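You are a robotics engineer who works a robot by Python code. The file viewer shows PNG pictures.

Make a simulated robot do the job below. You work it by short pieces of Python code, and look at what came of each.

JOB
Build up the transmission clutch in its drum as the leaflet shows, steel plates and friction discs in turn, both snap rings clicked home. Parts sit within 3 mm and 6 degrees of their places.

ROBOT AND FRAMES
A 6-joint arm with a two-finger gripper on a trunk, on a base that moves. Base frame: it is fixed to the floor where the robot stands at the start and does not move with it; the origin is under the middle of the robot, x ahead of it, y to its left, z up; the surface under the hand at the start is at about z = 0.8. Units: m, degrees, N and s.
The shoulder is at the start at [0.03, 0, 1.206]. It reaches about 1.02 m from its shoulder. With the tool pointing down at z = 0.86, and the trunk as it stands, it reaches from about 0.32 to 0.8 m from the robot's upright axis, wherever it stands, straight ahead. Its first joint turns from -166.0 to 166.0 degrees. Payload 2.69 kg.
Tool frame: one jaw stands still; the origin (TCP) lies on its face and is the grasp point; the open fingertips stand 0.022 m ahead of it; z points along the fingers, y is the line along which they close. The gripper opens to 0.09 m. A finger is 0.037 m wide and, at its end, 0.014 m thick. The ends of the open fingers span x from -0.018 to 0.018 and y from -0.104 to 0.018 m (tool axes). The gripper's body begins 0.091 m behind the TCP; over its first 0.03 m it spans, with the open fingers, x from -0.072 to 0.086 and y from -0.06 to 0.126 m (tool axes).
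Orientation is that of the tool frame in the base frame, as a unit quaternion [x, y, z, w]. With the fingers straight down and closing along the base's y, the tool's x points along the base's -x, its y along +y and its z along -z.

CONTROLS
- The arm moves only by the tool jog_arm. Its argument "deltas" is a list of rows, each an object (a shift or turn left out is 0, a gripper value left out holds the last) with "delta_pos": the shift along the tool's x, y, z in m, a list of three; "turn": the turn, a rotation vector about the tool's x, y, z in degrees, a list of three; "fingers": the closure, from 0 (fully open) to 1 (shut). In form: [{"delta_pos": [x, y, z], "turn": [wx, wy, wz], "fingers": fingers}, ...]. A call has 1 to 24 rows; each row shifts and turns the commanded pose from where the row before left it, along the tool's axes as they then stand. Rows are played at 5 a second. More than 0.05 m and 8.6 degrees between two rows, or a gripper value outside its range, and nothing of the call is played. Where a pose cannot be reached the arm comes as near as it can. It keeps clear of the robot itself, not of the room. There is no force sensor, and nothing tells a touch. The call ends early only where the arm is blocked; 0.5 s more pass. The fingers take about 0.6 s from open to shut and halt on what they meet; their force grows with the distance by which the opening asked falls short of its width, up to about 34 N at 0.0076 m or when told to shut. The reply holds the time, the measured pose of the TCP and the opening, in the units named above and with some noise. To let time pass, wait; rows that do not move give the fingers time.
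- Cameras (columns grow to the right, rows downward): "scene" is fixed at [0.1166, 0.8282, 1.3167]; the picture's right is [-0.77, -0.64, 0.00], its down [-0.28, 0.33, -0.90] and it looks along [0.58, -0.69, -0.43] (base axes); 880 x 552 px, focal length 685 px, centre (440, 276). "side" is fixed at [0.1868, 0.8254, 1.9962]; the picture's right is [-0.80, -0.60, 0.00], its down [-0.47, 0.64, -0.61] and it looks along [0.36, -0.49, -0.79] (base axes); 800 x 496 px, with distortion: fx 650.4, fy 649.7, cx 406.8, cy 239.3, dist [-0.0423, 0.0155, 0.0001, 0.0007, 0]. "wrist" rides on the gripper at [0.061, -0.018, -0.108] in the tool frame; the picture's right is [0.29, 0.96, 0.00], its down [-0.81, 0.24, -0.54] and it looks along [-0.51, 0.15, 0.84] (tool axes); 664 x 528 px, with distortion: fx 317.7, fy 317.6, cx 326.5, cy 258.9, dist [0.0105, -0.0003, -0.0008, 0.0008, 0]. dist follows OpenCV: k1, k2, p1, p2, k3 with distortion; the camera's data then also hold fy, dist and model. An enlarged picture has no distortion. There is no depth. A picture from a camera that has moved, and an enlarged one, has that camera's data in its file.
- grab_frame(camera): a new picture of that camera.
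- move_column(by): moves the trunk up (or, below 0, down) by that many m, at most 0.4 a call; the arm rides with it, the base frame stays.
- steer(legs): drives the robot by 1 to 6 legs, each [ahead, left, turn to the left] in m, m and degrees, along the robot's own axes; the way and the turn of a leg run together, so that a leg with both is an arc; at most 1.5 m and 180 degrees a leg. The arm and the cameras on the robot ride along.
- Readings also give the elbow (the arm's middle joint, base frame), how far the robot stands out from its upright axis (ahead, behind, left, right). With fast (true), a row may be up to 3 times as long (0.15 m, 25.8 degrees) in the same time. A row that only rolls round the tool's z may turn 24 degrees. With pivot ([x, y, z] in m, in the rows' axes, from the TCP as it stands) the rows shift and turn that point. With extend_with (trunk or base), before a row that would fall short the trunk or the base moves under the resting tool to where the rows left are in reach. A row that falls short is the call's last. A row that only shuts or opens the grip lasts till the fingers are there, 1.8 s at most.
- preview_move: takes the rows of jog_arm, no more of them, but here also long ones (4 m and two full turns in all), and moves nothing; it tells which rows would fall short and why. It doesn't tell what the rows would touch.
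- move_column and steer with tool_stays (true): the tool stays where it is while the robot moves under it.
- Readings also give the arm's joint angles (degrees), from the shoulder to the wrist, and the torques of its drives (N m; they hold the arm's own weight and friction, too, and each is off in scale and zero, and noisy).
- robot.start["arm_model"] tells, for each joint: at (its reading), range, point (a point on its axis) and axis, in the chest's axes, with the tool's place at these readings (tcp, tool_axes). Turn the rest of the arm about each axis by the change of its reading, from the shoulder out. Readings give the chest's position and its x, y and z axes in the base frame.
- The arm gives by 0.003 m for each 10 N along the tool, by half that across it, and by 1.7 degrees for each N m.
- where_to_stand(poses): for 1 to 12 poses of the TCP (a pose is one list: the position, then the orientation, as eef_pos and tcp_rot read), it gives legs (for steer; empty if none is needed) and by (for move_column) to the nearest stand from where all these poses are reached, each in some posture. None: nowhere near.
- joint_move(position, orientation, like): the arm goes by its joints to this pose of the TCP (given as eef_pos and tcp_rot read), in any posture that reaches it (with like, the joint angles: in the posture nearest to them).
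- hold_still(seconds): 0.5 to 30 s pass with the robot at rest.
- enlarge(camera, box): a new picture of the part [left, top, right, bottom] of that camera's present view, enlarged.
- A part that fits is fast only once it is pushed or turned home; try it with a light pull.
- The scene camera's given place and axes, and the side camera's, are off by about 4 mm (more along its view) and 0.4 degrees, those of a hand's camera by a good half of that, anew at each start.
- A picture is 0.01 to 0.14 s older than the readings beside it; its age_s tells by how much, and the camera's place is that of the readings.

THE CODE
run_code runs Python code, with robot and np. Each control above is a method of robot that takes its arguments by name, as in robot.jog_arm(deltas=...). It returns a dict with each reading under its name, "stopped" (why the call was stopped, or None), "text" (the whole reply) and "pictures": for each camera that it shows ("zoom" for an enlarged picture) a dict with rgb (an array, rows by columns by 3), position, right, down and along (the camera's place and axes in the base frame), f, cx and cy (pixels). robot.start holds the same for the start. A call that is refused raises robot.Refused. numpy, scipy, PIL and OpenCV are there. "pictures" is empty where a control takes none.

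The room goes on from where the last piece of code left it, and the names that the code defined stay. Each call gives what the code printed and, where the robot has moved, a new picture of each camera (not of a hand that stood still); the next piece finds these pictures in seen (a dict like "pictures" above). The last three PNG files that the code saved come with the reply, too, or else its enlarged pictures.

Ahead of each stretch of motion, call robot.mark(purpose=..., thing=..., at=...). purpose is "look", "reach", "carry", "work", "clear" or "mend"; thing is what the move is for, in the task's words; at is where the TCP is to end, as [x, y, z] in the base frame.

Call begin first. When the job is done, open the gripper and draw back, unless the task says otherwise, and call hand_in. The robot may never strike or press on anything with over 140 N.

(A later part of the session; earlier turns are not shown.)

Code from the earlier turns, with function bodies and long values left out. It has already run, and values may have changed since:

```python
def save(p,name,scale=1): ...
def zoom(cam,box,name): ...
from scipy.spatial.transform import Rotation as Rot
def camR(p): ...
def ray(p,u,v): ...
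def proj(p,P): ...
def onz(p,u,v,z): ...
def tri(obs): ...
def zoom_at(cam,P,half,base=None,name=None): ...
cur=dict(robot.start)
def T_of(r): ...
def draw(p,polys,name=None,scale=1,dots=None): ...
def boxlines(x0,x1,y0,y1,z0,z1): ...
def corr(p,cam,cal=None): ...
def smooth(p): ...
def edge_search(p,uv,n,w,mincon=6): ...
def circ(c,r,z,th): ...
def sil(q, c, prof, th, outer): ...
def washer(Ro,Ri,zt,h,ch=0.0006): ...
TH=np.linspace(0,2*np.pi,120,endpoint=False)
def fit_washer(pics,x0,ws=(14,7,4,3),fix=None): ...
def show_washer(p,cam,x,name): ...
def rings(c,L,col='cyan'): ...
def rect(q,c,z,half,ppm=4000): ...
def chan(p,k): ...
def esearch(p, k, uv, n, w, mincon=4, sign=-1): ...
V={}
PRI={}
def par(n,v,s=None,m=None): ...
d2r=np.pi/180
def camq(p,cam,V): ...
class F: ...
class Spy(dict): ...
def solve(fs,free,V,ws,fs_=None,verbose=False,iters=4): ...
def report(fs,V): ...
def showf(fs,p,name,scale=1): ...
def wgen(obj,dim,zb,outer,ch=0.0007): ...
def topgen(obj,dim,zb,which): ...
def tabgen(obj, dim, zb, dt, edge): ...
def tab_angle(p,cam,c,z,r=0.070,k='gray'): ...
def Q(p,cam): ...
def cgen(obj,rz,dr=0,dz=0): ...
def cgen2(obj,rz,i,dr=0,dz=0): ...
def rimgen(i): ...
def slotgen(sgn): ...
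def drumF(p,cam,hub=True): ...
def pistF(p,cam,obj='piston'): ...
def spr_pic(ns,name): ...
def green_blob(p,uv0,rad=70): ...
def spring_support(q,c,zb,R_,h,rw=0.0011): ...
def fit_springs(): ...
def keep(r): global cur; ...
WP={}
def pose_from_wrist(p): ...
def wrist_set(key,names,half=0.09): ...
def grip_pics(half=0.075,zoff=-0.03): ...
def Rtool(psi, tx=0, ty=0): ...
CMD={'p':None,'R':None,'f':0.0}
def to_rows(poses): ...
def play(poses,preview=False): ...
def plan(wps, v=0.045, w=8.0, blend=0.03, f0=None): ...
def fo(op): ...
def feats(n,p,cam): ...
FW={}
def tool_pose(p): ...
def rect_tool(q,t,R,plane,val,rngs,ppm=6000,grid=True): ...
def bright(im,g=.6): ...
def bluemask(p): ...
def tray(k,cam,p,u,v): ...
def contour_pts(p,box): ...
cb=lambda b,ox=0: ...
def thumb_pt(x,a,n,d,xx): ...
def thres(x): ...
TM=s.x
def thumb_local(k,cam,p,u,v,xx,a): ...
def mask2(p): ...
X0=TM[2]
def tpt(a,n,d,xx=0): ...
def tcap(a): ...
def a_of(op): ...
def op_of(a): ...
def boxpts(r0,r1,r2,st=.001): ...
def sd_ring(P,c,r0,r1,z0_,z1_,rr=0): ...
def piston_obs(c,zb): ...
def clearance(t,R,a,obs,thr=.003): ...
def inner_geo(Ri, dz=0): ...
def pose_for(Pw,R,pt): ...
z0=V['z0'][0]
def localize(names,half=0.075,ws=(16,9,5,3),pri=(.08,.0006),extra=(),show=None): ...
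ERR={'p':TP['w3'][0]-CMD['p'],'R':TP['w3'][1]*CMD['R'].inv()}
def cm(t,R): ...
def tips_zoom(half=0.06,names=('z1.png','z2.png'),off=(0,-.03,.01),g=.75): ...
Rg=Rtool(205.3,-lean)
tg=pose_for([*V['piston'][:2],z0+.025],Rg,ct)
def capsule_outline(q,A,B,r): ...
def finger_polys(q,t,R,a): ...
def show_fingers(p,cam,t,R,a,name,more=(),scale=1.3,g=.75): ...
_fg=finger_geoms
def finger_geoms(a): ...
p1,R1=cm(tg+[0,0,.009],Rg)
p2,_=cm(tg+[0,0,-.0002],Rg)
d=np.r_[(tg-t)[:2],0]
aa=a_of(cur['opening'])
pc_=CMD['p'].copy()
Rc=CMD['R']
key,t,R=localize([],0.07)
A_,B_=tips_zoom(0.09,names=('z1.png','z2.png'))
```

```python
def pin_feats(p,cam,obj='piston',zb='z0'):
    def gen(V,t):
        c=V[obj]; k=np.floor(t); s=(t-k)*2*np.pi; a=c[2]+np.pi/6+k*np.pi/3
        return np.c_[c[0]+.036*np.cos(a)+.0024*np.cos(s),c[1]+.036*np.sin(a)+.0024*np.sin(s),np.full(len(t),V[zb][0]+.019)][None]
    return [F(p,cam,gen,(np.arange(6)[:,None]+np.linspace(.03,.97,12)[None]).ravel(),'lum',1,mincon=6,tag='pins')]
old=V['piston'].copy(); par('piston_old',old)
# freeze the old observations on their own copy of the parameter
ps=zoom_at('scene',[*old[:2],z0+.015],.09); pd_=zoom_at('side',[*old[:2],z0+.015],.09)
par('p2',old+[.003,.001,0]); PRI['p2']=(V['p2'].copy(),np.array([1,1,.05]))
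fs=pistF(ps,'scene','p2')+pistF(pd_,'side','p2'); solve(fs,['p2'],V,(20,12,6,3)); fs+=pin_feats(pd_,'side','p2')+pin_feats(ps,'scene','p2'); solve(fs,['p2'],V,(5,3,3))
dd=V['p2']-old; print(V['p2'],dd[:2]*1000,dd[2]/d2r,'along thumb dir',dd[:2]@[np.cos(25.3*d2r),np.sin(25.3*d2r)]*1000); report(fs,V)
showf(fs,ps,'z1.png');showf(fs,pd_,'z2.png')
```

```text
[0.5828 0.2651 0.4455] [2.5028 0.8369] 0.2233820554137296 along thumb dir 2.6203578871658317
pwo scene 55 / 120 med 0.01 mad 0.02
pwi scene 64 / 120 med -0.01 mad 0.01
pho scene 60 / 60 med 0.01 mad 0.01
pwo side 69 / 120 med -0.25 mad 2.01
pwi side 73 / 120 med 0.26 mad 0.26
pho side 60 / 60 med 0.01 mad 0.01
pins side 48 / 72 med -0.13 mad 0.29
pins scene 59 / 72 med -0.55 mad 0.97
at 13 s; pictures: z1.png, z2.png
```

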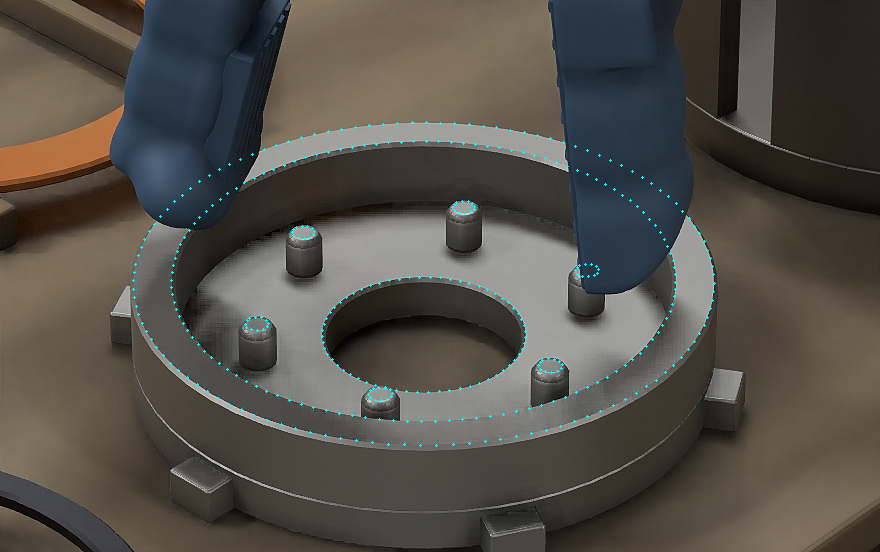

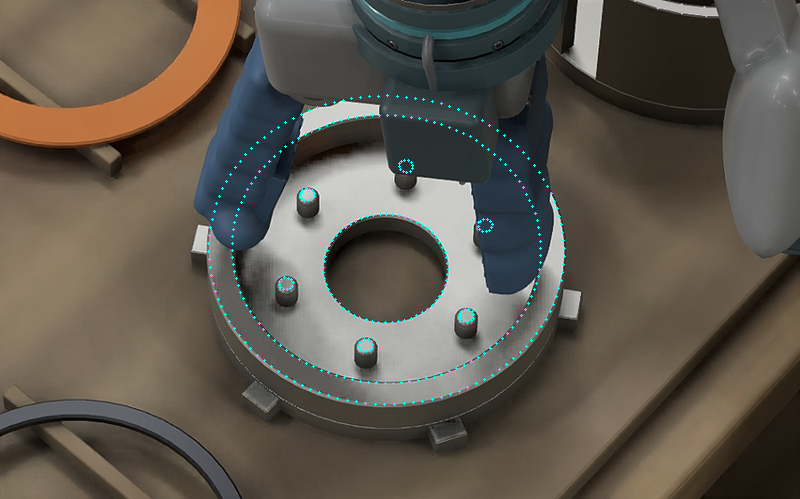

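```python
V['piston'][:]=V['p2']; V['piston'][2]=25.45*d2r
Rg=Rtool(205.45,-6.5); a,lean,ct=inner_geo(.0525,.0004)
tg=pose_for([*V['piston'][:2],z0+.025],Rg,ct)
robot.mark(purpose='mend',thing='piston',at=[float(v) for v in tg])
ERR['p']=np.array([-.0002,.0013,.0003])
p1,R1=cm(tg+[0,0,.017],Rg); p2,_=cm(tg+[0,0,.008],Rg)
r=play([(0.5*(CMD['p']+p1),R1,fo(.0625)),(p1,R1,None),(.5*(p1+p2),R1,None),(p2,R1,None)])
key,t,R=localize(['piston'],0.07)
print('off mm',((t-tg)*1000).round(1),(R*Rg.inv()).as_rotvec()/d2r)
A_,B_=tips_zoom(names=None); aa=a_of(cur['opening'])
show_fingers(A_,'scene',t,R,aa,'z1.png',rings(V['piston'],[(.053,z0+.025)]))
```

```text
t=14.4 stop None [0.5552, 0.2512, 0.8554] [0.843, -0.535, -0.032, 0.05] open 0.0622 base [0.1506, 0.1243, -0.0] chest [0.1546, 0.122, 1.0854]
   err mm [ 0.4  0.2 -2.3] deg [-0.15  0.21 -0.25] q [-19.5, 29.1, 0.0, 127.0, -1.1, 30.4, -94.7] tau [1.32, -21.0, -0.32, -4.33, -0.1, 0.11, -0.05]
w8 corr [ 0.03 -0.01  0.01] [ 0.16  0.71 -0.02] [('pwo', 48, 0.1), ('pwi', 38, 0.2), ('pho', 15, 2.5)]
   tool [0.5556 0.253  0.857 ] minus cmd mm [ 0.9  1.9 -0.7] deg [-0.11  0.13 -0.2 ]  reading minus tool [-0.4 -1.8 -1.6]
off mm [1.1 0.6 7. ] [-0.0606  0.1987 -0.2012]
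at 14 s; pictures: scene, wrist, side, z1.png
```

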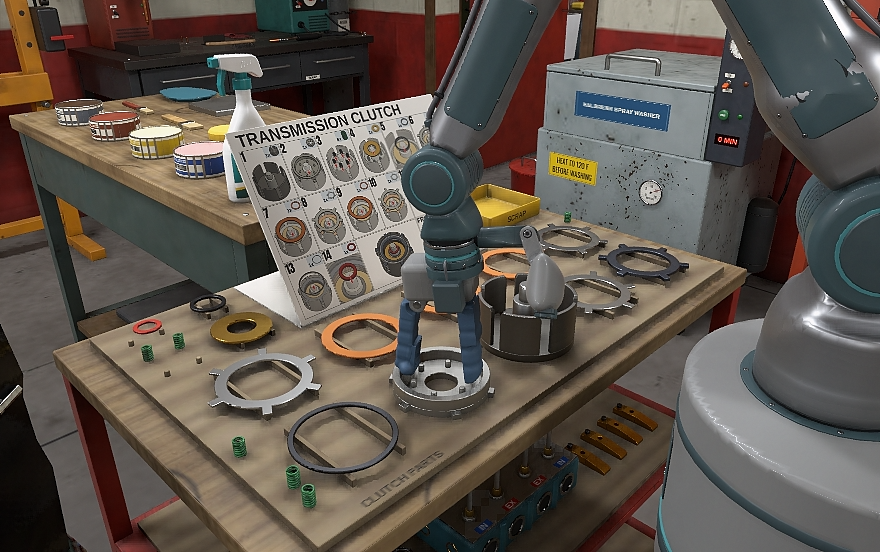

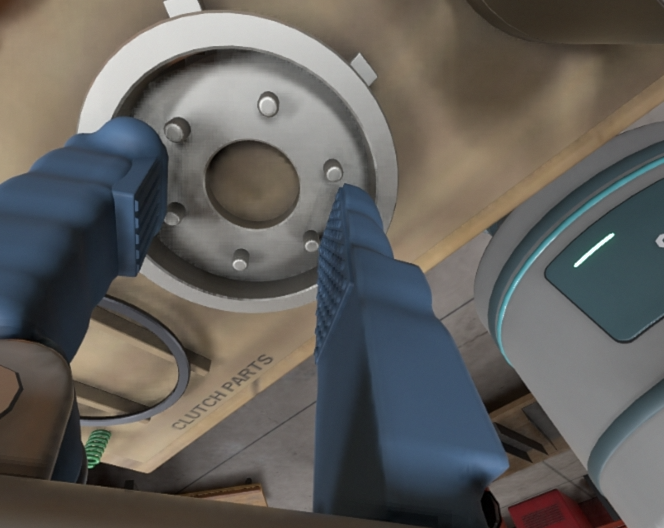

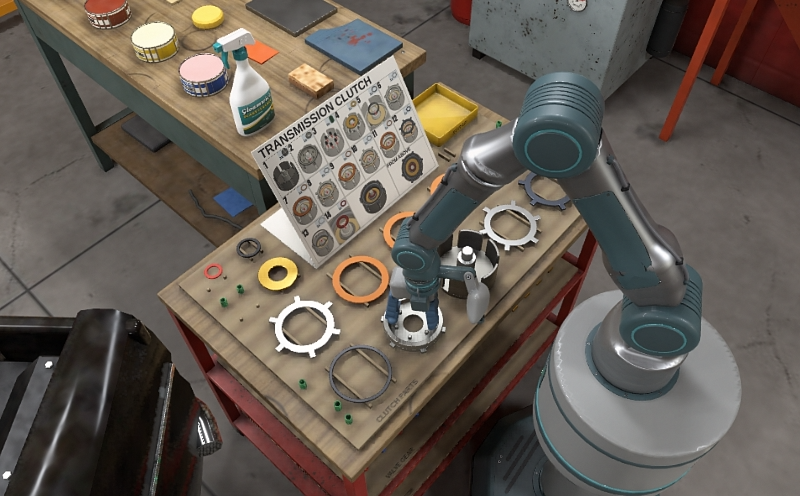

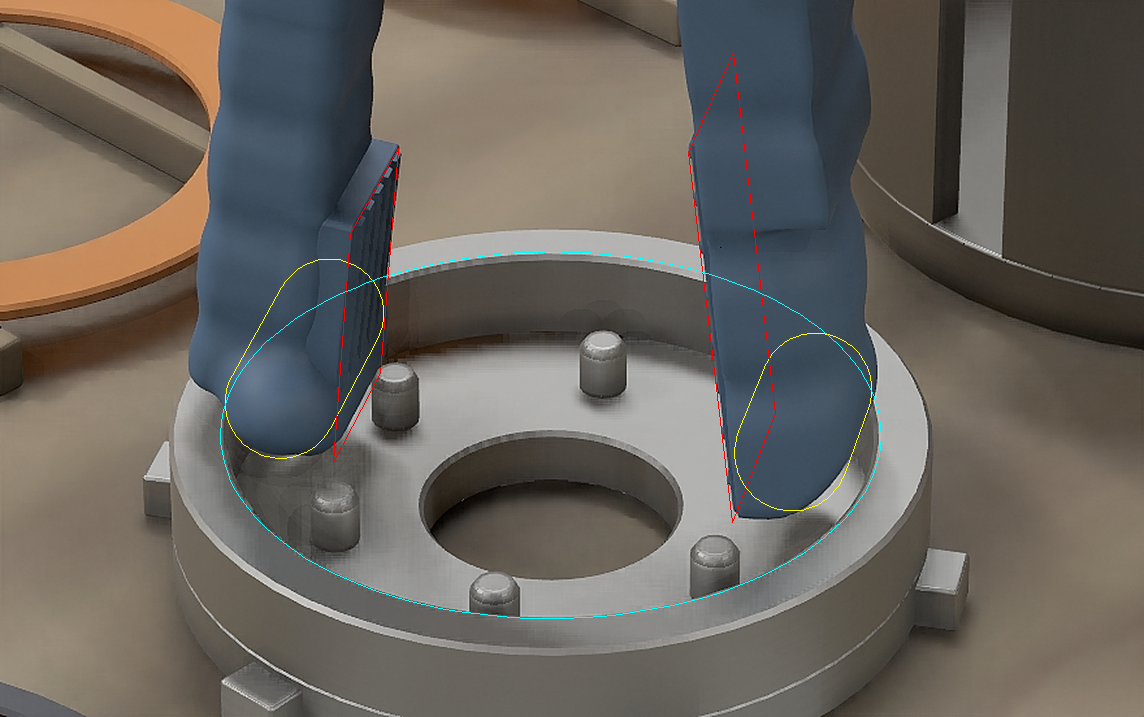

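```python
d=np.r_[(tg-t)[:2],0]; pc_=CMD['p'].copy(); Rc=CMD['R']
P_=[pc_+d+[0,0,-h] for h in(.002,.006,.009)]
r=play([(P_[0],Rc,None),(P_[1],Rc,None),(P_[2],Rc,None),(P_[2],Rc,None),(P_[2],Rc,fo(.066)),(P_[2],Rc,fo(.0725))])
key,t,R=localize(['piston'],0.07)
print('off mm',((t-tg)*1000).round(1),(R*Rg.inv()).as_rotvec()/d2r)
A_,B_=tips_zoom(names=None); aa=a_of(cur['opening'])
show_fingers(A_,'scene',t,R,aa,'z1.png',rings(V['piston'],[(.053,z0+.025)]));save(bright(B_['rgb']),'z2.png');save(bright(WP[key]['piston']['rgb']),'z3.png')
```

```text
t=15.7 stop None [0.5518, 0.2505, 0.8492] [0.844, -0.534, -0.028, 0.046] open 0.0713 base [0.1506, 0.1243, -0.0] chest [0.1531, 0.1222, 1.0851]
   err mm [-1.9  0.1  0.5] deg [-0.   -0.42 -0.09] q [-19.4, 29.9, 0.0, 127.6, -1.3, 28.6, -94.6] tau [1.78, -20.34, -0.22, -5.92, -0.2, -0.91, -0.03]
w9 corr [ 0.03 -0.02  0.  ] [ 0.65  0.51 -0.3 ] [('pwo', 50, 1.7), ('pwi', 36, 0.9), ('pho', 26, 0.6)]
   tool [0.5534 0.2515 0.8496] minus cmd mm [-0.3  1.1  0.9] deg [ 0.09 -0.29 -0.07]  reading minus tool [-1.6 -1.  -0.4]
off mm [-1.1 -0.8 -0.4] [ 0.133  -0.2204 -0.0706]
at 16 s; pictures: scene, wrist, side, z1.png, z2.png, z3.png
```

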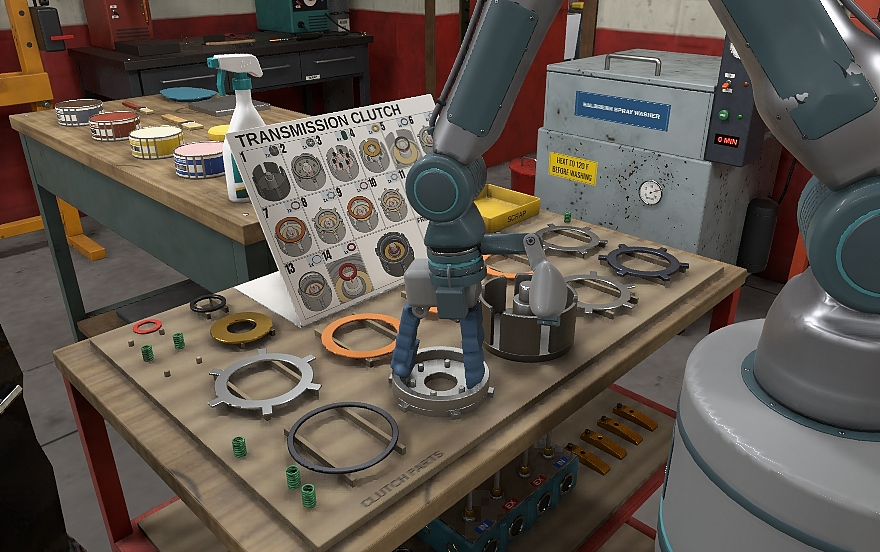

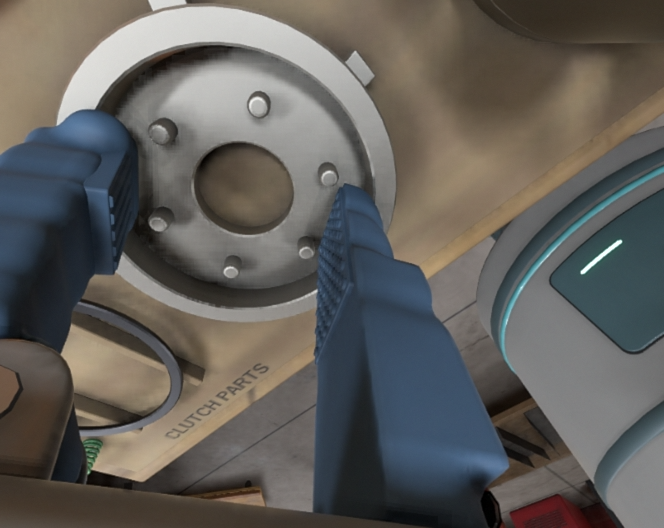

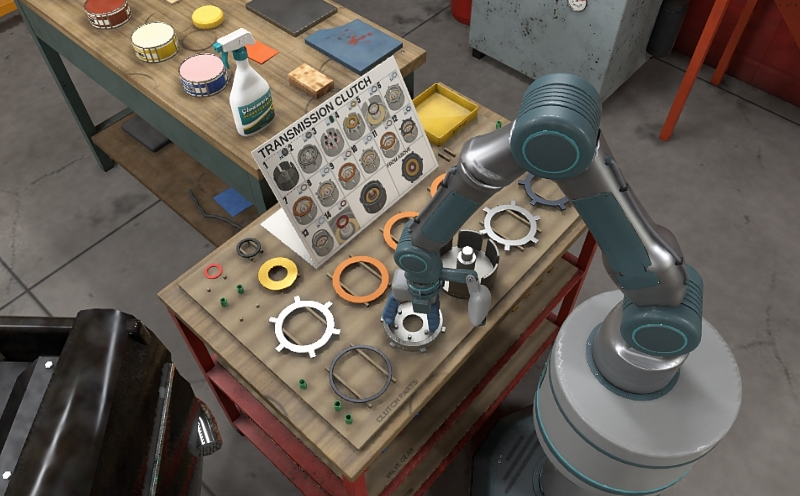

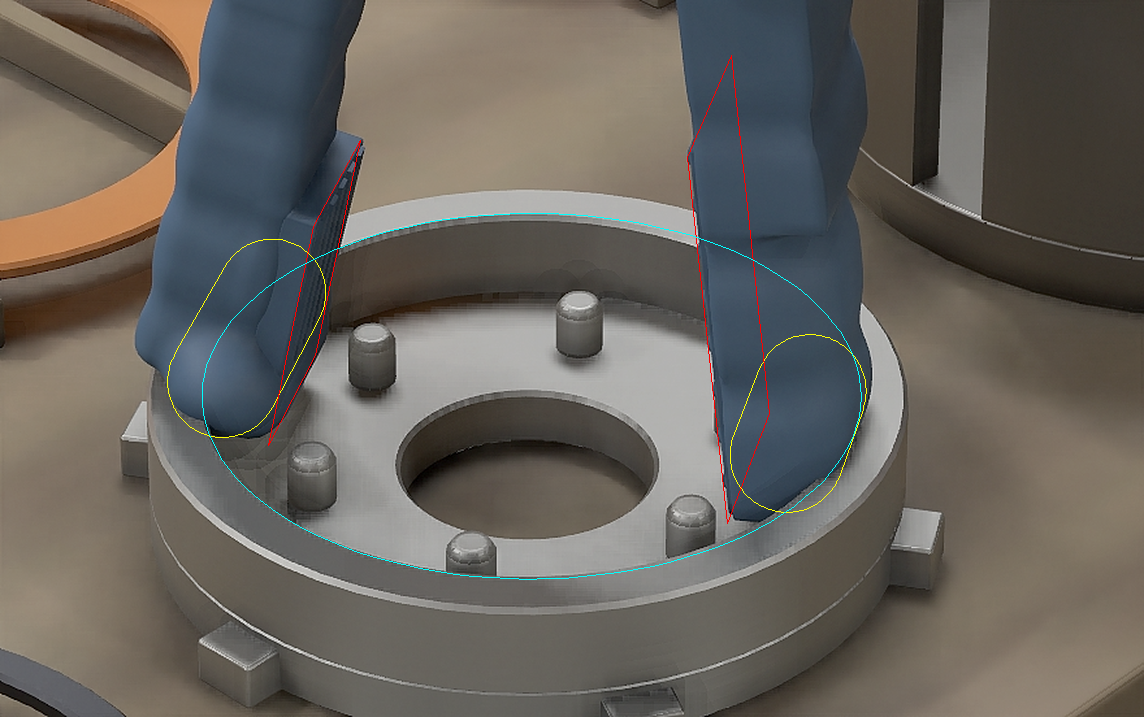

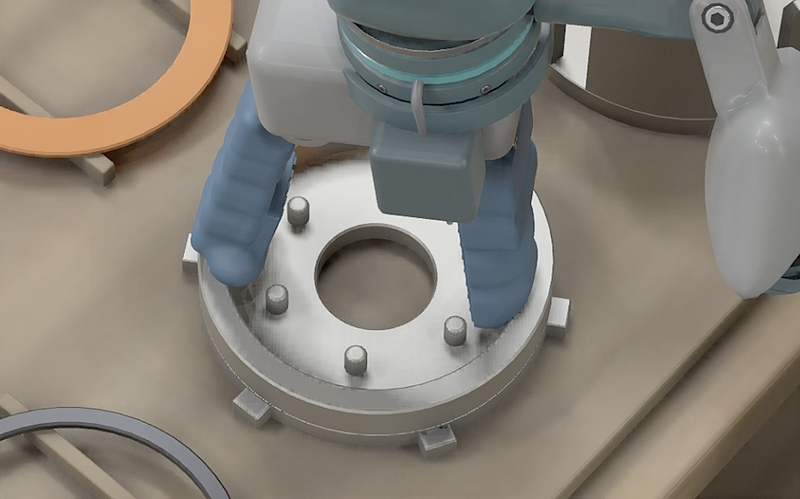

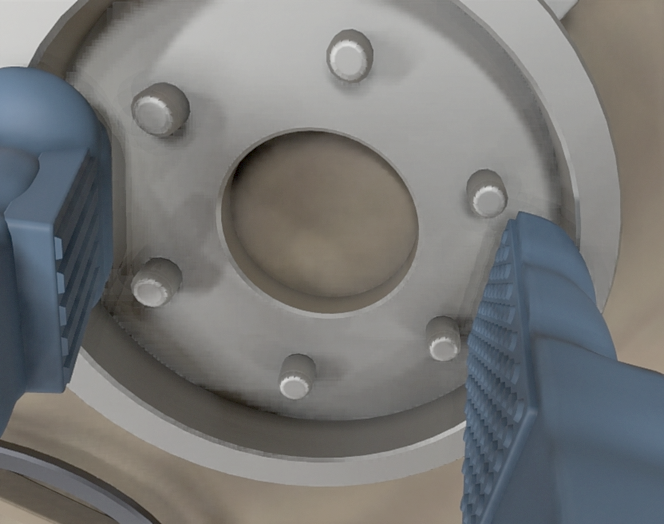

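```python
def fit_piston_fixed(guess,name='p2'):
    ps=zoom_at('scene',[*guess[:2],z0+.015],.09); pd_=zoom_at('side',[*guess[:2],z0+.015],.09)
    par(name,guess); PRI[name]=(V[name].copy(),np.array([1,1,.05]))
    fs=pistF(ps,'scene',name)+pistF(pd_,'side',name)[1:]; solve(fs,[name],V,(14,8,5,3)); fs+=pin_feats(pd_,'side',name)+pin_feats(ps,'scene',name); solve(fs,[name],V,(4,3)); return V[name].copy()
pp=fit_piston_fixed(V['piston'].copy()); print('piston now',pp,(pp-V['piston'])[:2]*1000)
V['piston'][:]=pp; V[key][:]=0; solve(FW[key],[key],V,(12,6,3)); t,R=tool_pose(WP[key]['full']); print(V[key]*1000,t)
cl=R.inv().apply(np.r_[pp[:2],z0+.0244]-t); print('piston centre (wall top) in tool',cl)
for xx in(0,.0136,.018):
    yy=np.sqrt(.0525**2-xx**2)
    for zz in(.0244,.017):
        u=np.array([np.cos(205.45*d2r),np.sin(205.45*d2r),0])
        Pt=R.inv().apply(np.r_[pp[:2],z0+zz]-yy*u-t); Pf=R.inv().apply(np.r_[pp[:2],z0+zz]+yy*u-t); al=a_of(.0713)*d2r; y_,z_=Pt[1]-TM[0],Pt[2]-TM[1]
        print('x',xx,'z',zz,'thumb n,d',round((y_*np.cos(al)+z_*np.sin(al))*1000,1),round((-y_*np.sin(al)+z_*np.cos(al))*1000,1),'fixed y,z',(Pf[1:]*1000).round(1))
pc_=CMD['p'].copy(); Rc=CMD['R']
robot.mark(purpose='carry',thing='piston',at=[0.5425,0.078,0.861])
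r=play([(pc_,Rc,fo(.083)),(pc_,Rc,None)]+[(pc_+[0,0,h],Rc,None) for h in(.003,.008,.014)])
key,t,R=localize([],0.07)
A_,B_=tips_zoom(0.09,names=('z1.png','z2.png'),off=(0,-.03,.02))
```

```text
piston now [0.5835 0.2653 0.45  ] [0.701  0.1832]
[ 0.5539 -0.3159  0.0877  0.5824  0.7053 -0.3293] [0.5534 0.2517 0.8498]
piston centre (wall top) in tool [ 0.0007 -0.0339  0.0072]
x 0 z 0.0244 thumb n,d -7.0 95.1 fixed y,z [18.3 12.9]
x 0 z 0.017 thumb n,d -5.2 102.3 fixed y,z [17.4 20.3]
x 0.0136 z 0.0244 thumb n,d -5.3 94.7 fixed y,z [16.5 12.7]
x 0.0136 z 0.017 thumb n,d -3.5 101.8 fixed y,z [15.7 20.1]
x 0.018 z 0.0244 thumb n,d -3.9 94.3 fixed y,z [15.1 12.6]
x 0.018 z 0.017 thumb n,d -2.1 101.5 fixed y,z [14.3 19.9]
t=21.9 stop None [0.554, 0.2503, 0.8601] [0.844, -0.533, -0.031, 0.053] open 0.0726 base [0.1507, 0.1244, -0.0] chest [0.1546, 0.1221, 1.0854]
   err mm [ 0.3 -0.1 -2.6] deg [-0.49  0.31  0.02] q [-19.5, 28.5, 0.0, 127.1, -1.7, 31.3, -94.2] tau [1.97, -21.64, -0.13, -5.75, -0.06, 0.27, -0.12]
   tool [0.5537 0.2518 0.8614] minus cmd mm [ 0.   1.4 -1.3] deg [-0.51  0.38 -0.11]  reading minus tool [ 0.3 -1.5 -1.3]
at 22 s; pictures: scene, wrist, side, z1.png, z2.png
```

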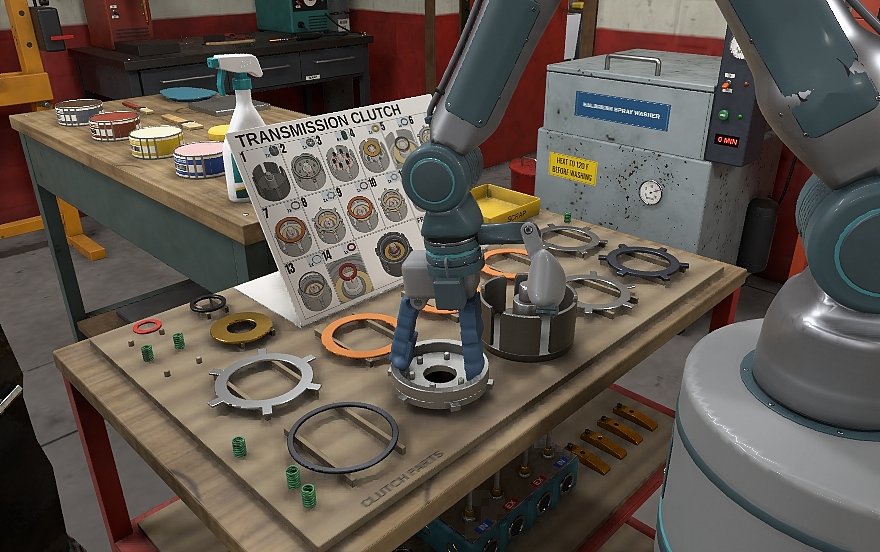

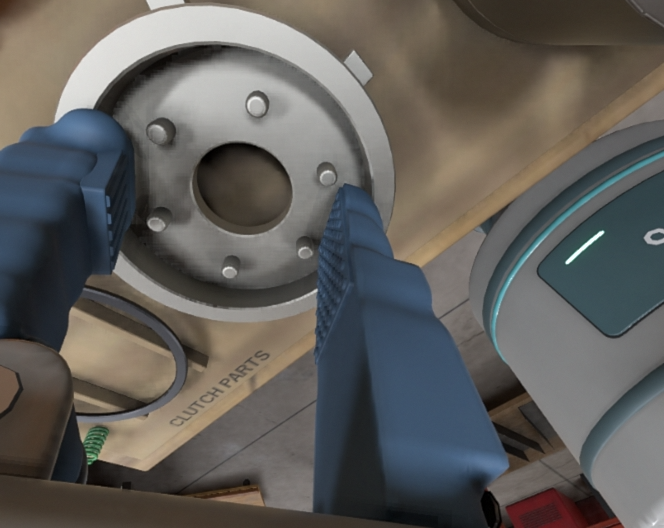

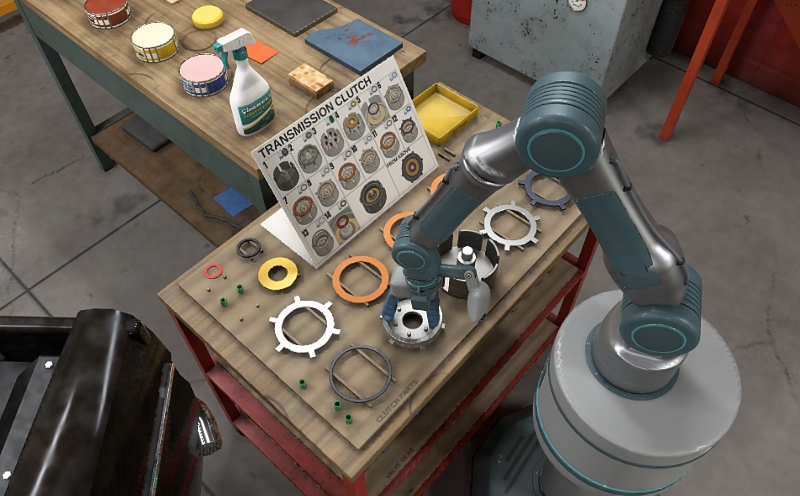

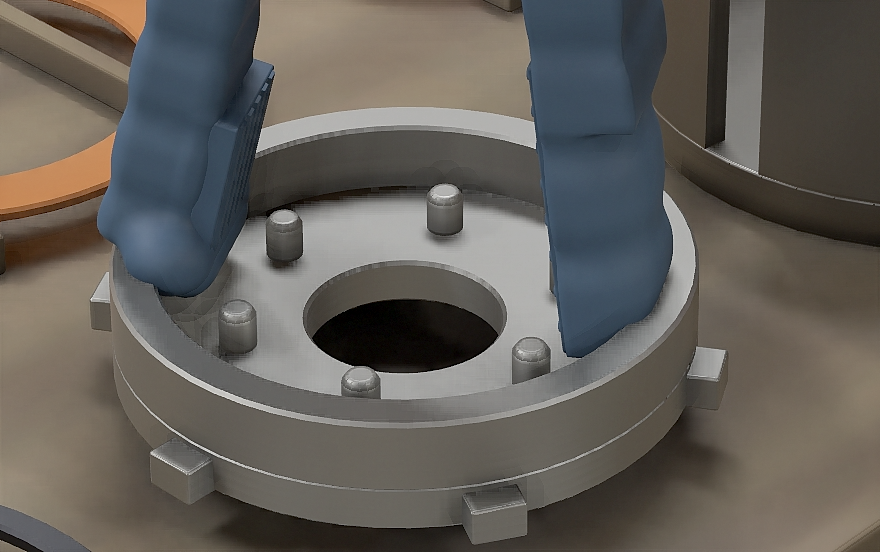

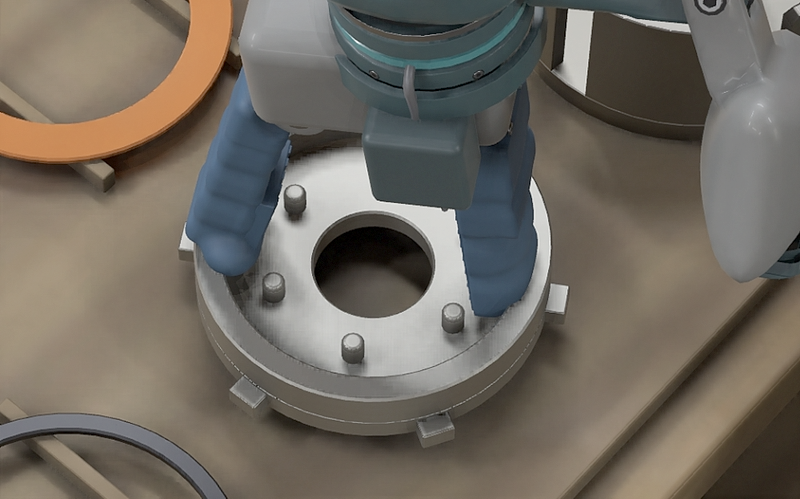

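```python
def pose6(c): return c[:3],Rot.from_rotvec([c[3],c[4],0])*Rot.from_rotvec([0,0,c[5]])
def G6(name,local):
    def gen(V,t):
        p,R=pose6(V[name]); L=local(V,t); return L@R.as_matrix().T+p
    return gen
def lcirc(*rz): return lambda V,t:np.stack([circ((0,0),r,z,t) for r,z in rz])
def lpins(V,t):
    k=np.floor(t); s=(t-k)*2*np.pi; a=np.pi/6+k*np.pi/3
    return np.c_[.036*np.cos(a)+.0024*np.cos(s),.036*np.sin(a)+.0024*np.sin(s),np.full(len(t),.019)][None]
def ltab(R0_,Rt,hw,z,edge):
    def f(V,t):
        k=np.floor(t); s=t-k; a=k*np.pi/3
        if edge==0: r=R0_+(Rt-R0_)*s; w=-hw+0*s
        elif edge==1: r=Rt+0*s; w=-hw+2*hw*s
        else: r=Rt-(Rt-R0_)*s; w=hw+0*s
        return np.c_[r*np.cos(a)-w*np.sin(a),r*np.sin(a)+w*np.cos(a),np.full(len(t),z)][None]
    return f
TPIN=(np.arange(6)[:,None]+np.linspace(.03,.97,12)[None]).ravel()
def pist6(name,p,cam):
    ro,ri,h=V['dpw']; rh,hh=V['dph']
    return [F(p,cam,G6(name,lcirc((ro,h))),TH,'lum',1,mincon=8,tag='pwo'),F(p,cam,G6(name,lcirc((ri,h))),TH,'lum',-1,mincon=8,tag='pwi'),F(p,cam,G6(name,lcirc((rh,hh))),TH[::2],'lum',-1,mincon=8,tag='pho'),F(p,cam,G6(name,lpins),TPIN,'lum',1,mincon=6,tag='pins')]
def fit6(name,guess,featfn,cams=('scene','side'),half=.09,zc=.015,ws=(14,8,5,3),pri=(.01,.01,.01,.03,.03,.05),show=True,key=None):
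    par(name,guess,pri); P=np.array(guess[:3])+[0,0,zc]; fs=[]; pics=[]
    for cam in cams:
        if cam=='wrist': p=zoom_at('wrist',P,half,base=WP[key]['full']); p['pk']=key
        else: p=zoom_at(cam,P,half)
        pics.append(p); fs+=featfn(name,p,cam)
    sg=solve(fs,[name],V,ws); c=V[name]
    print(name,'pos',c[:3].round(4),'h %.1f'%((c[2]-z0)*1000),'tilt/yaw',(c[3:]/d2r).round(2),'sig',(sg[name][:3]*1000).round(2),[(f.tag,int(f.ok.sum()),round(float(np.median(np.abs(f.res(V)))),1)) for f in fs if f.ok.sum()])
    if show:
        for i,p in enumerate(pics): showf(fs,p,'z%d.png'%(i+1))
    return c.copy(),fs,pics
c,fs,pics=fit6('hp',[*pp[:2],z0+.011,0,0,pp[2]],pist6,show=False)
D=V['drum']; print('drum',D)
shift=np.r_[D[:2]-c[:2],0]; pc_=CMD['p'].copy(); Rc=CMD['R']; zc=c[2]
dR=Rot.from_rotvec([0,0,D[2]-c[5]])*Rot.from_rotvec([-c[3],-c[4],0])
def move_part(c,target,dR,pc_=None,Rc=None):
    pc_=CMD['p'] if pc_ is None else pc_; Rc=CMD['R'] if Rc is None else Rc
    return np.array(target)+dR.apply(pc_-c[:3]),dR*Rc
w_=[(*move_part(c,[c[0],c[1]-.01,z0+.085],dR),None,.04),(*move_part(c,[c[0]-.003,c[1]-.05,z0+.103],dR),None,.04),(*move_part(c,[D[0],D[1]+.008,z0+.103],dR),None,.04),(*move_part(c,[D[0],D[1],z0+.094],dR),None,.02),(*move_part(c,[D[0],D[1],z0+.076],dR),None,.015)]
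pl=plan(w_); r=play(pl)
key,t,R=localize([],0.07)
c,fs,pics=fit6('hp',[D[0],D[1],z0+.076,0,0,D[2]],pist6)
print('off',(c[:2]-D[:2])*1000,(c[5]-D[2])/d2r)
```

```text
hp pos [0.5848 0.2647 0.8249] h 10.4 tilt/yaw [-1.09  0.64 25.44] sig [0.21 0.26 0.26] [('pwo', 78, 0.7), ('pwi', 33, 0.7), ('pho', 59, 0.8), ('pins', 56, 1.5), ('pwo', 68, 1.7), ('pwi', 47, 0.6), ('pho', 60, 0.2), ('pins', 47, 0.5)]
drum [0.5708 0.0907 0.4416]
t=26.9 stop None [0.5391, 0.0761, 0.9254] [0.844, -0.533, -0.033, 0.042] open 0.0763 base [0.1506, 0.1244, -0.0] chest [0.1535, 0.1215, 1.0849]
   err mm [-0.2  0.3 -2.3] deg [-0.39  0.47  0.11] q [5.7, 16.4, 0.0, 132.5, -4.3, 36.7, -117.4] tau [1.46, -19.05, -0.32, -6.84, -0.21, -0.03, -0.04]
   tool [0.5403 0.0771 0.9273] minus cmd mm [ 1.1  1.4 -0.4] deg [-0.46  0.42  0.06]  reading minus tool [-1.2 -1.  -1.9]
hp pos [0.5738 0.0941 0.8913] h 76.8 tilt/yaw [ 0.89 -0.42 25.22] sig [0.19 0.28 0.2 ] [('pwo', 66, 1.5), ('pwi', 41, 0.1), ('pho', 55, 0.2), ('pins', 61, 1.6), ('pwo', 64, 2.4), ('pwi', 45, 0.5), ('pho', 56, 0.2), ('pins', 63, 0.8)]
off [2.9403 3.3893] -0.07661398955925366
at 27 s; pictures: scene, wrist, side, z1.png, z2.png
```

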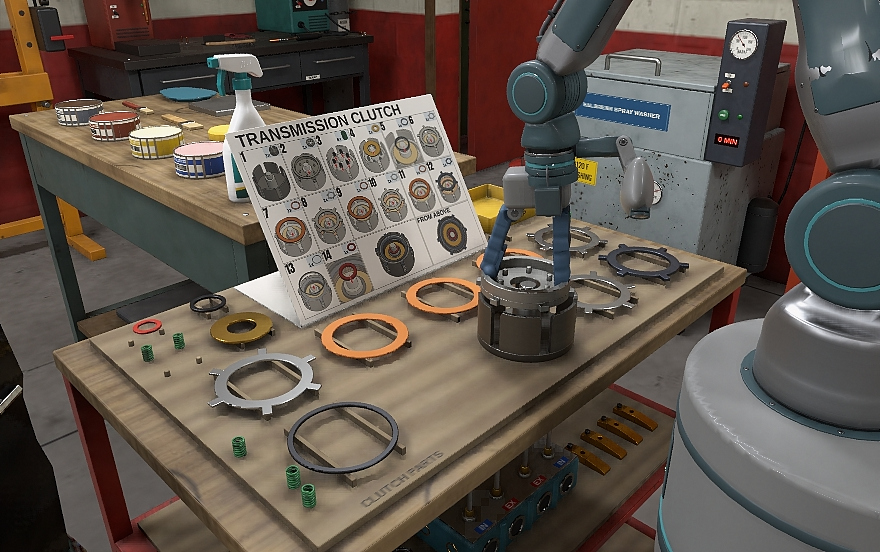

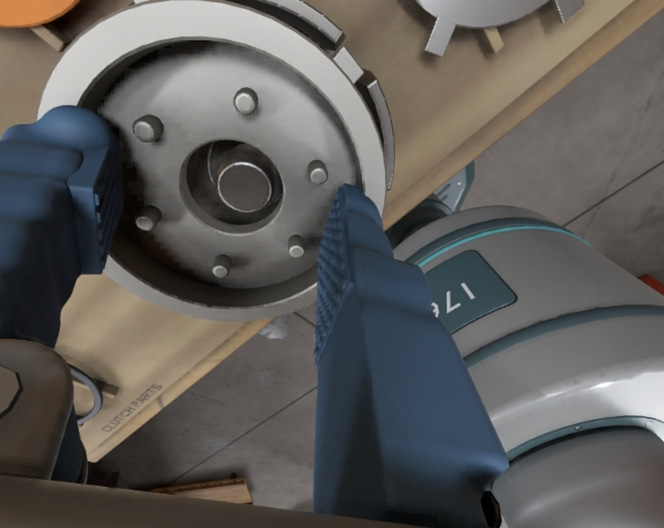

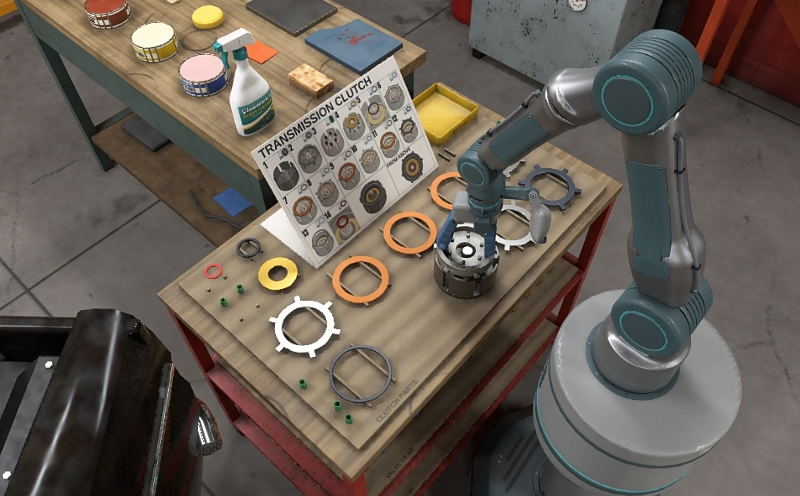

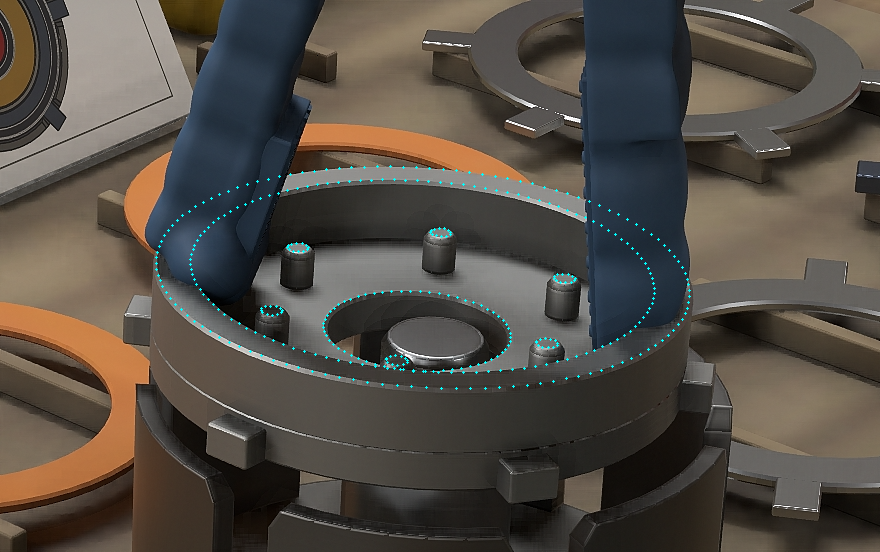

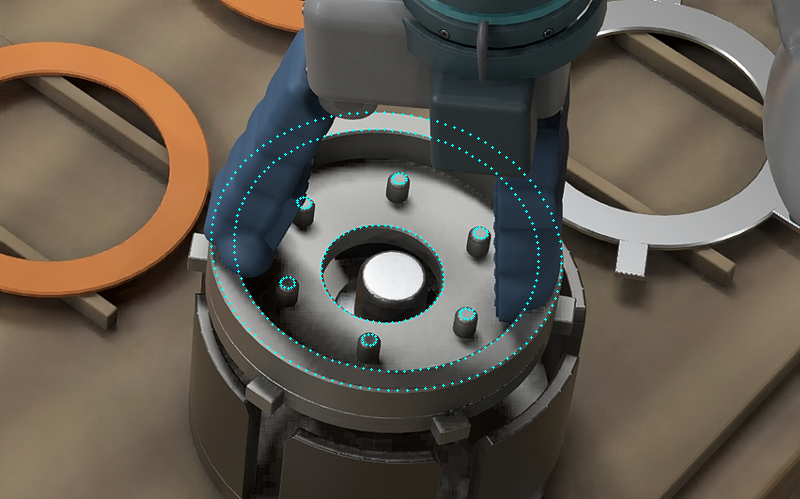

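```python
dR=Rot.from_rotvec([0,0,D[2]-c[5]])*Rot.from_rotvec([-c[3]*.8,-c[4]*.8,0])
pl=[(*move_part(c,[D[0]+f*(c[0]-D[0]),D[1]+f*(c[1]-D[1]),z0+h],dR),None) for f,h in((.3,.076),(0,.074),(0,.069),(0,.065))]
r=play(pl)
c,fs,pics=fit6('hp',[D[0],D[1],z0+.065,0,0,D[2]],pist6)
print('off',(c[:2]-D[:2])*1000,(c[5]-D[2])/d2r)
```

```text
t=30.1 stop None [0.5363, 0.072, 0.9157] [0.844, -0.533, -0.033, 0.048] open 0.0763 base [0.1506, 0.1243, -0.0] chest [0.1536, 0.1214, 1.0849]
   err mm [-0.3 -0.8 -0.6] deg [-0.26  0.5   0.05] q [5.8, 17.6, 0.0, 133.0, -5.6, 35.2, -116.4] tau [1.35, -18.82, -0.06, -5.74, -0.21, 0.1, -0.07]
hp pos [0.5714 0.0899 0.8811] h 66.6 tilt/yaw [-0.74 -0.1  25.2 ] sig [0.2  0.27 0.21] [('pwo', 67, 0.5), ('pwi', 27, 0.3), ('pho', 49, 0.9), ('pins', 64, 1.0), ('pwo', 62, 0.8), ('pwi', 49, 0.4), ('pho', 59, 0.4), ('pins', 68, 0.6)]
off [ 0.5305 -0.7685] -0.10368698191694889
at 30 s; pictures: scene, wrist, side, z1.png, z2.png
```

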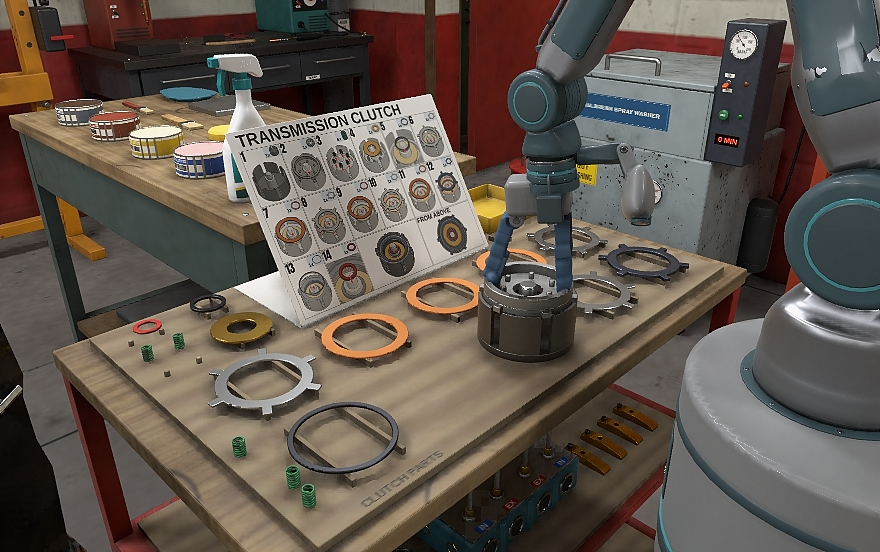

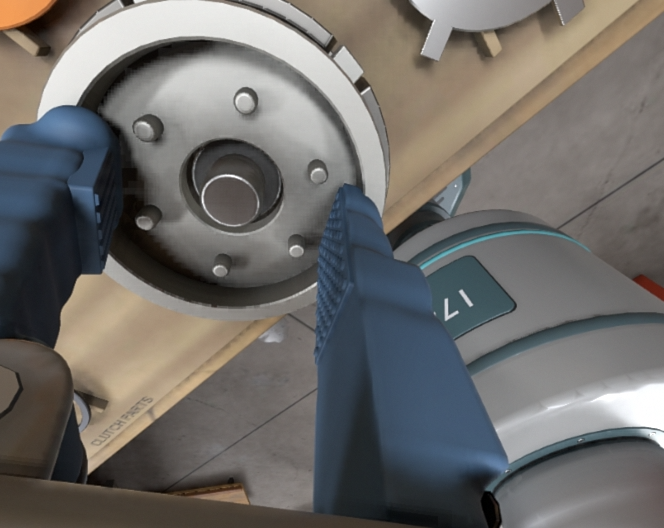

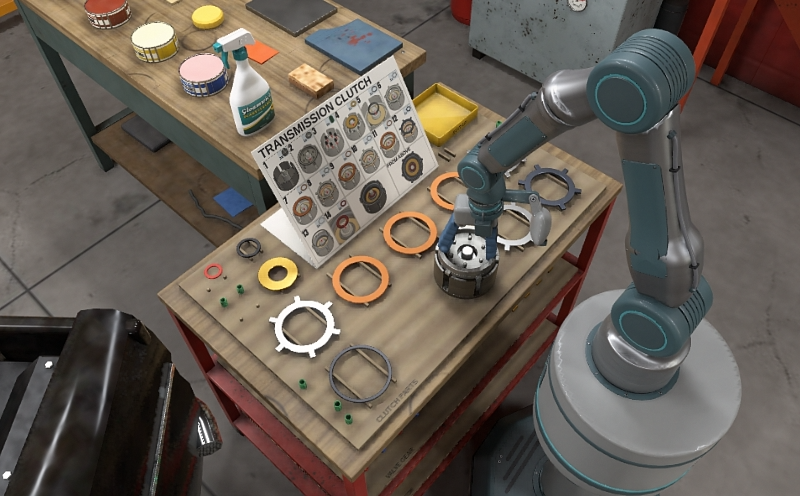

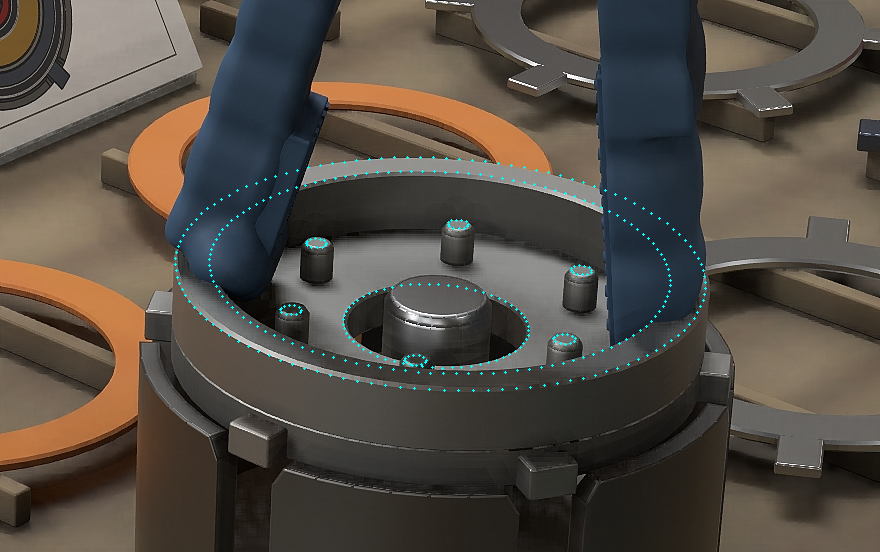

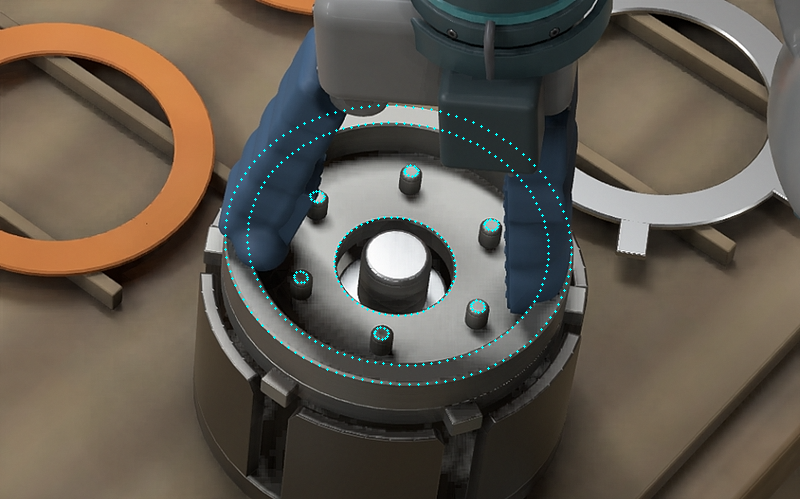

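```python
key,t,R=localize([],0.07)
def drum_obs(D):
    def wall(P):
        d=sd_ring(P,D,.064,.069,z0,z0+.07); a=np.arctan2(P[:,1]-D[1],P[:,0]-D[0])-D[2]; a=(a+np.pi/6)%(np.pi/3)-np.pi/6; r=np.hypot(P[:,0]-D[0],P[:,1]-D[1]); s=.007-np.abs(r*np.sin(a))
        return np.where((s>0)&(d>0),np.hypot(s,d),np.maximum(d,s))
    return {'wall':wall,'hub':lambda P:np.minimum(sd_ring(P,D,0,.0195,z0,z0+.0612),sd_ring(P,D,0,.0125,z0,z0+.085))}
aa=a_of(cur['opening']); print('centre in tool',R.inv().apply(c[:3]+[0,0,.025]-t))
for xx in(-.0135,.0135):
    H=t+R.apply(tpt(aa,-.0182,.093,xx))-c[:3]; print('heel r %.1f h above piston bottom %.1f'%(np.hypot(*H[:2])*1000,H[2]*1000))
for h in(.05,.045,.04,.03,.01): print(h,clearance(t+[D[0]-c[0],D[1]-c[1],z0+h-c[2]],R,aa,drum_obs(D)))
uy=np.array([np.cos(205.3*d2r),np.sin(205.3*d2r)]); tgt=D[:2]+.0005*uy
dR=Rot.from_rotvec([-c[3]*.5,-c[4]*.5,0])
pl=[(*move_part(c,[*tgt,z0+h],dR),None) for h in(.064,.059,.051,.043,.039)]
r=play(pl)
c,fs,pics=fit6('hp',[*tgt,z0+.040,0,0,D[2]],pist6)
print('off',(c[:2]-D[:2])*1000,(c[5]-D[2])/d2r)
```

```text
tool [0.5372 0.0741 0.9159] minus cmd mm [ 0.6  1.3 -0.4] deg [-0.28  0.43  0.  ]  reading minus tool [-0.9 -2.1 -0.2]
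centre in tool [ 0.0003 -0.0386  0.0054]
heel r 64.2 h above piston bottom 30.6
heel r 64.4 h above piston bottom 30.5
0.05 {}
0.045 {}
0.04 {'tbody-wall': 0.5}
0.03 {'tbody-wall': -0.4}
0.01 {'tbody-wall': -0.4}
t=33.6 stop None [0.5335, 0.073, 0.8867] [0.844, -0.533, -0.033, 0.045] open 0.0766 base [0.1506, 0.1244, -0.0] chest [0.1538, 0.1216, 1.0849]
   err mm [-2.1 -0.1 -2. ] deg [-0.34  0.27  0.04] q [6.1, 21.4, 0.0, 133.9, -5.8, 30.3, -116.3] tau [2.8, -20.03, -0.07, -4.5, -0.27, 0.35, -0.07]
hp pos [0.5705 0.0898 0.853 ] h 38.5 tilt/yaw [ 0.28 -0.55 25.17] sig [0.2  0.29 0.22] [('pwo', 50, 0.2), ('pwi', 40, 0.1), ('pho', 36, 0.2), ('pins', 45, 1.3), ('pwo', 61, 0.5), ('pwi', 46, 0.3), ('pho', 44, 0.2), ('pins', 60, 0.7)]
off [-0.3309 -0.8721] -0.12881345719195536
at 34 s; pictures: scene, wrist, side, z1.png, z2.png
```

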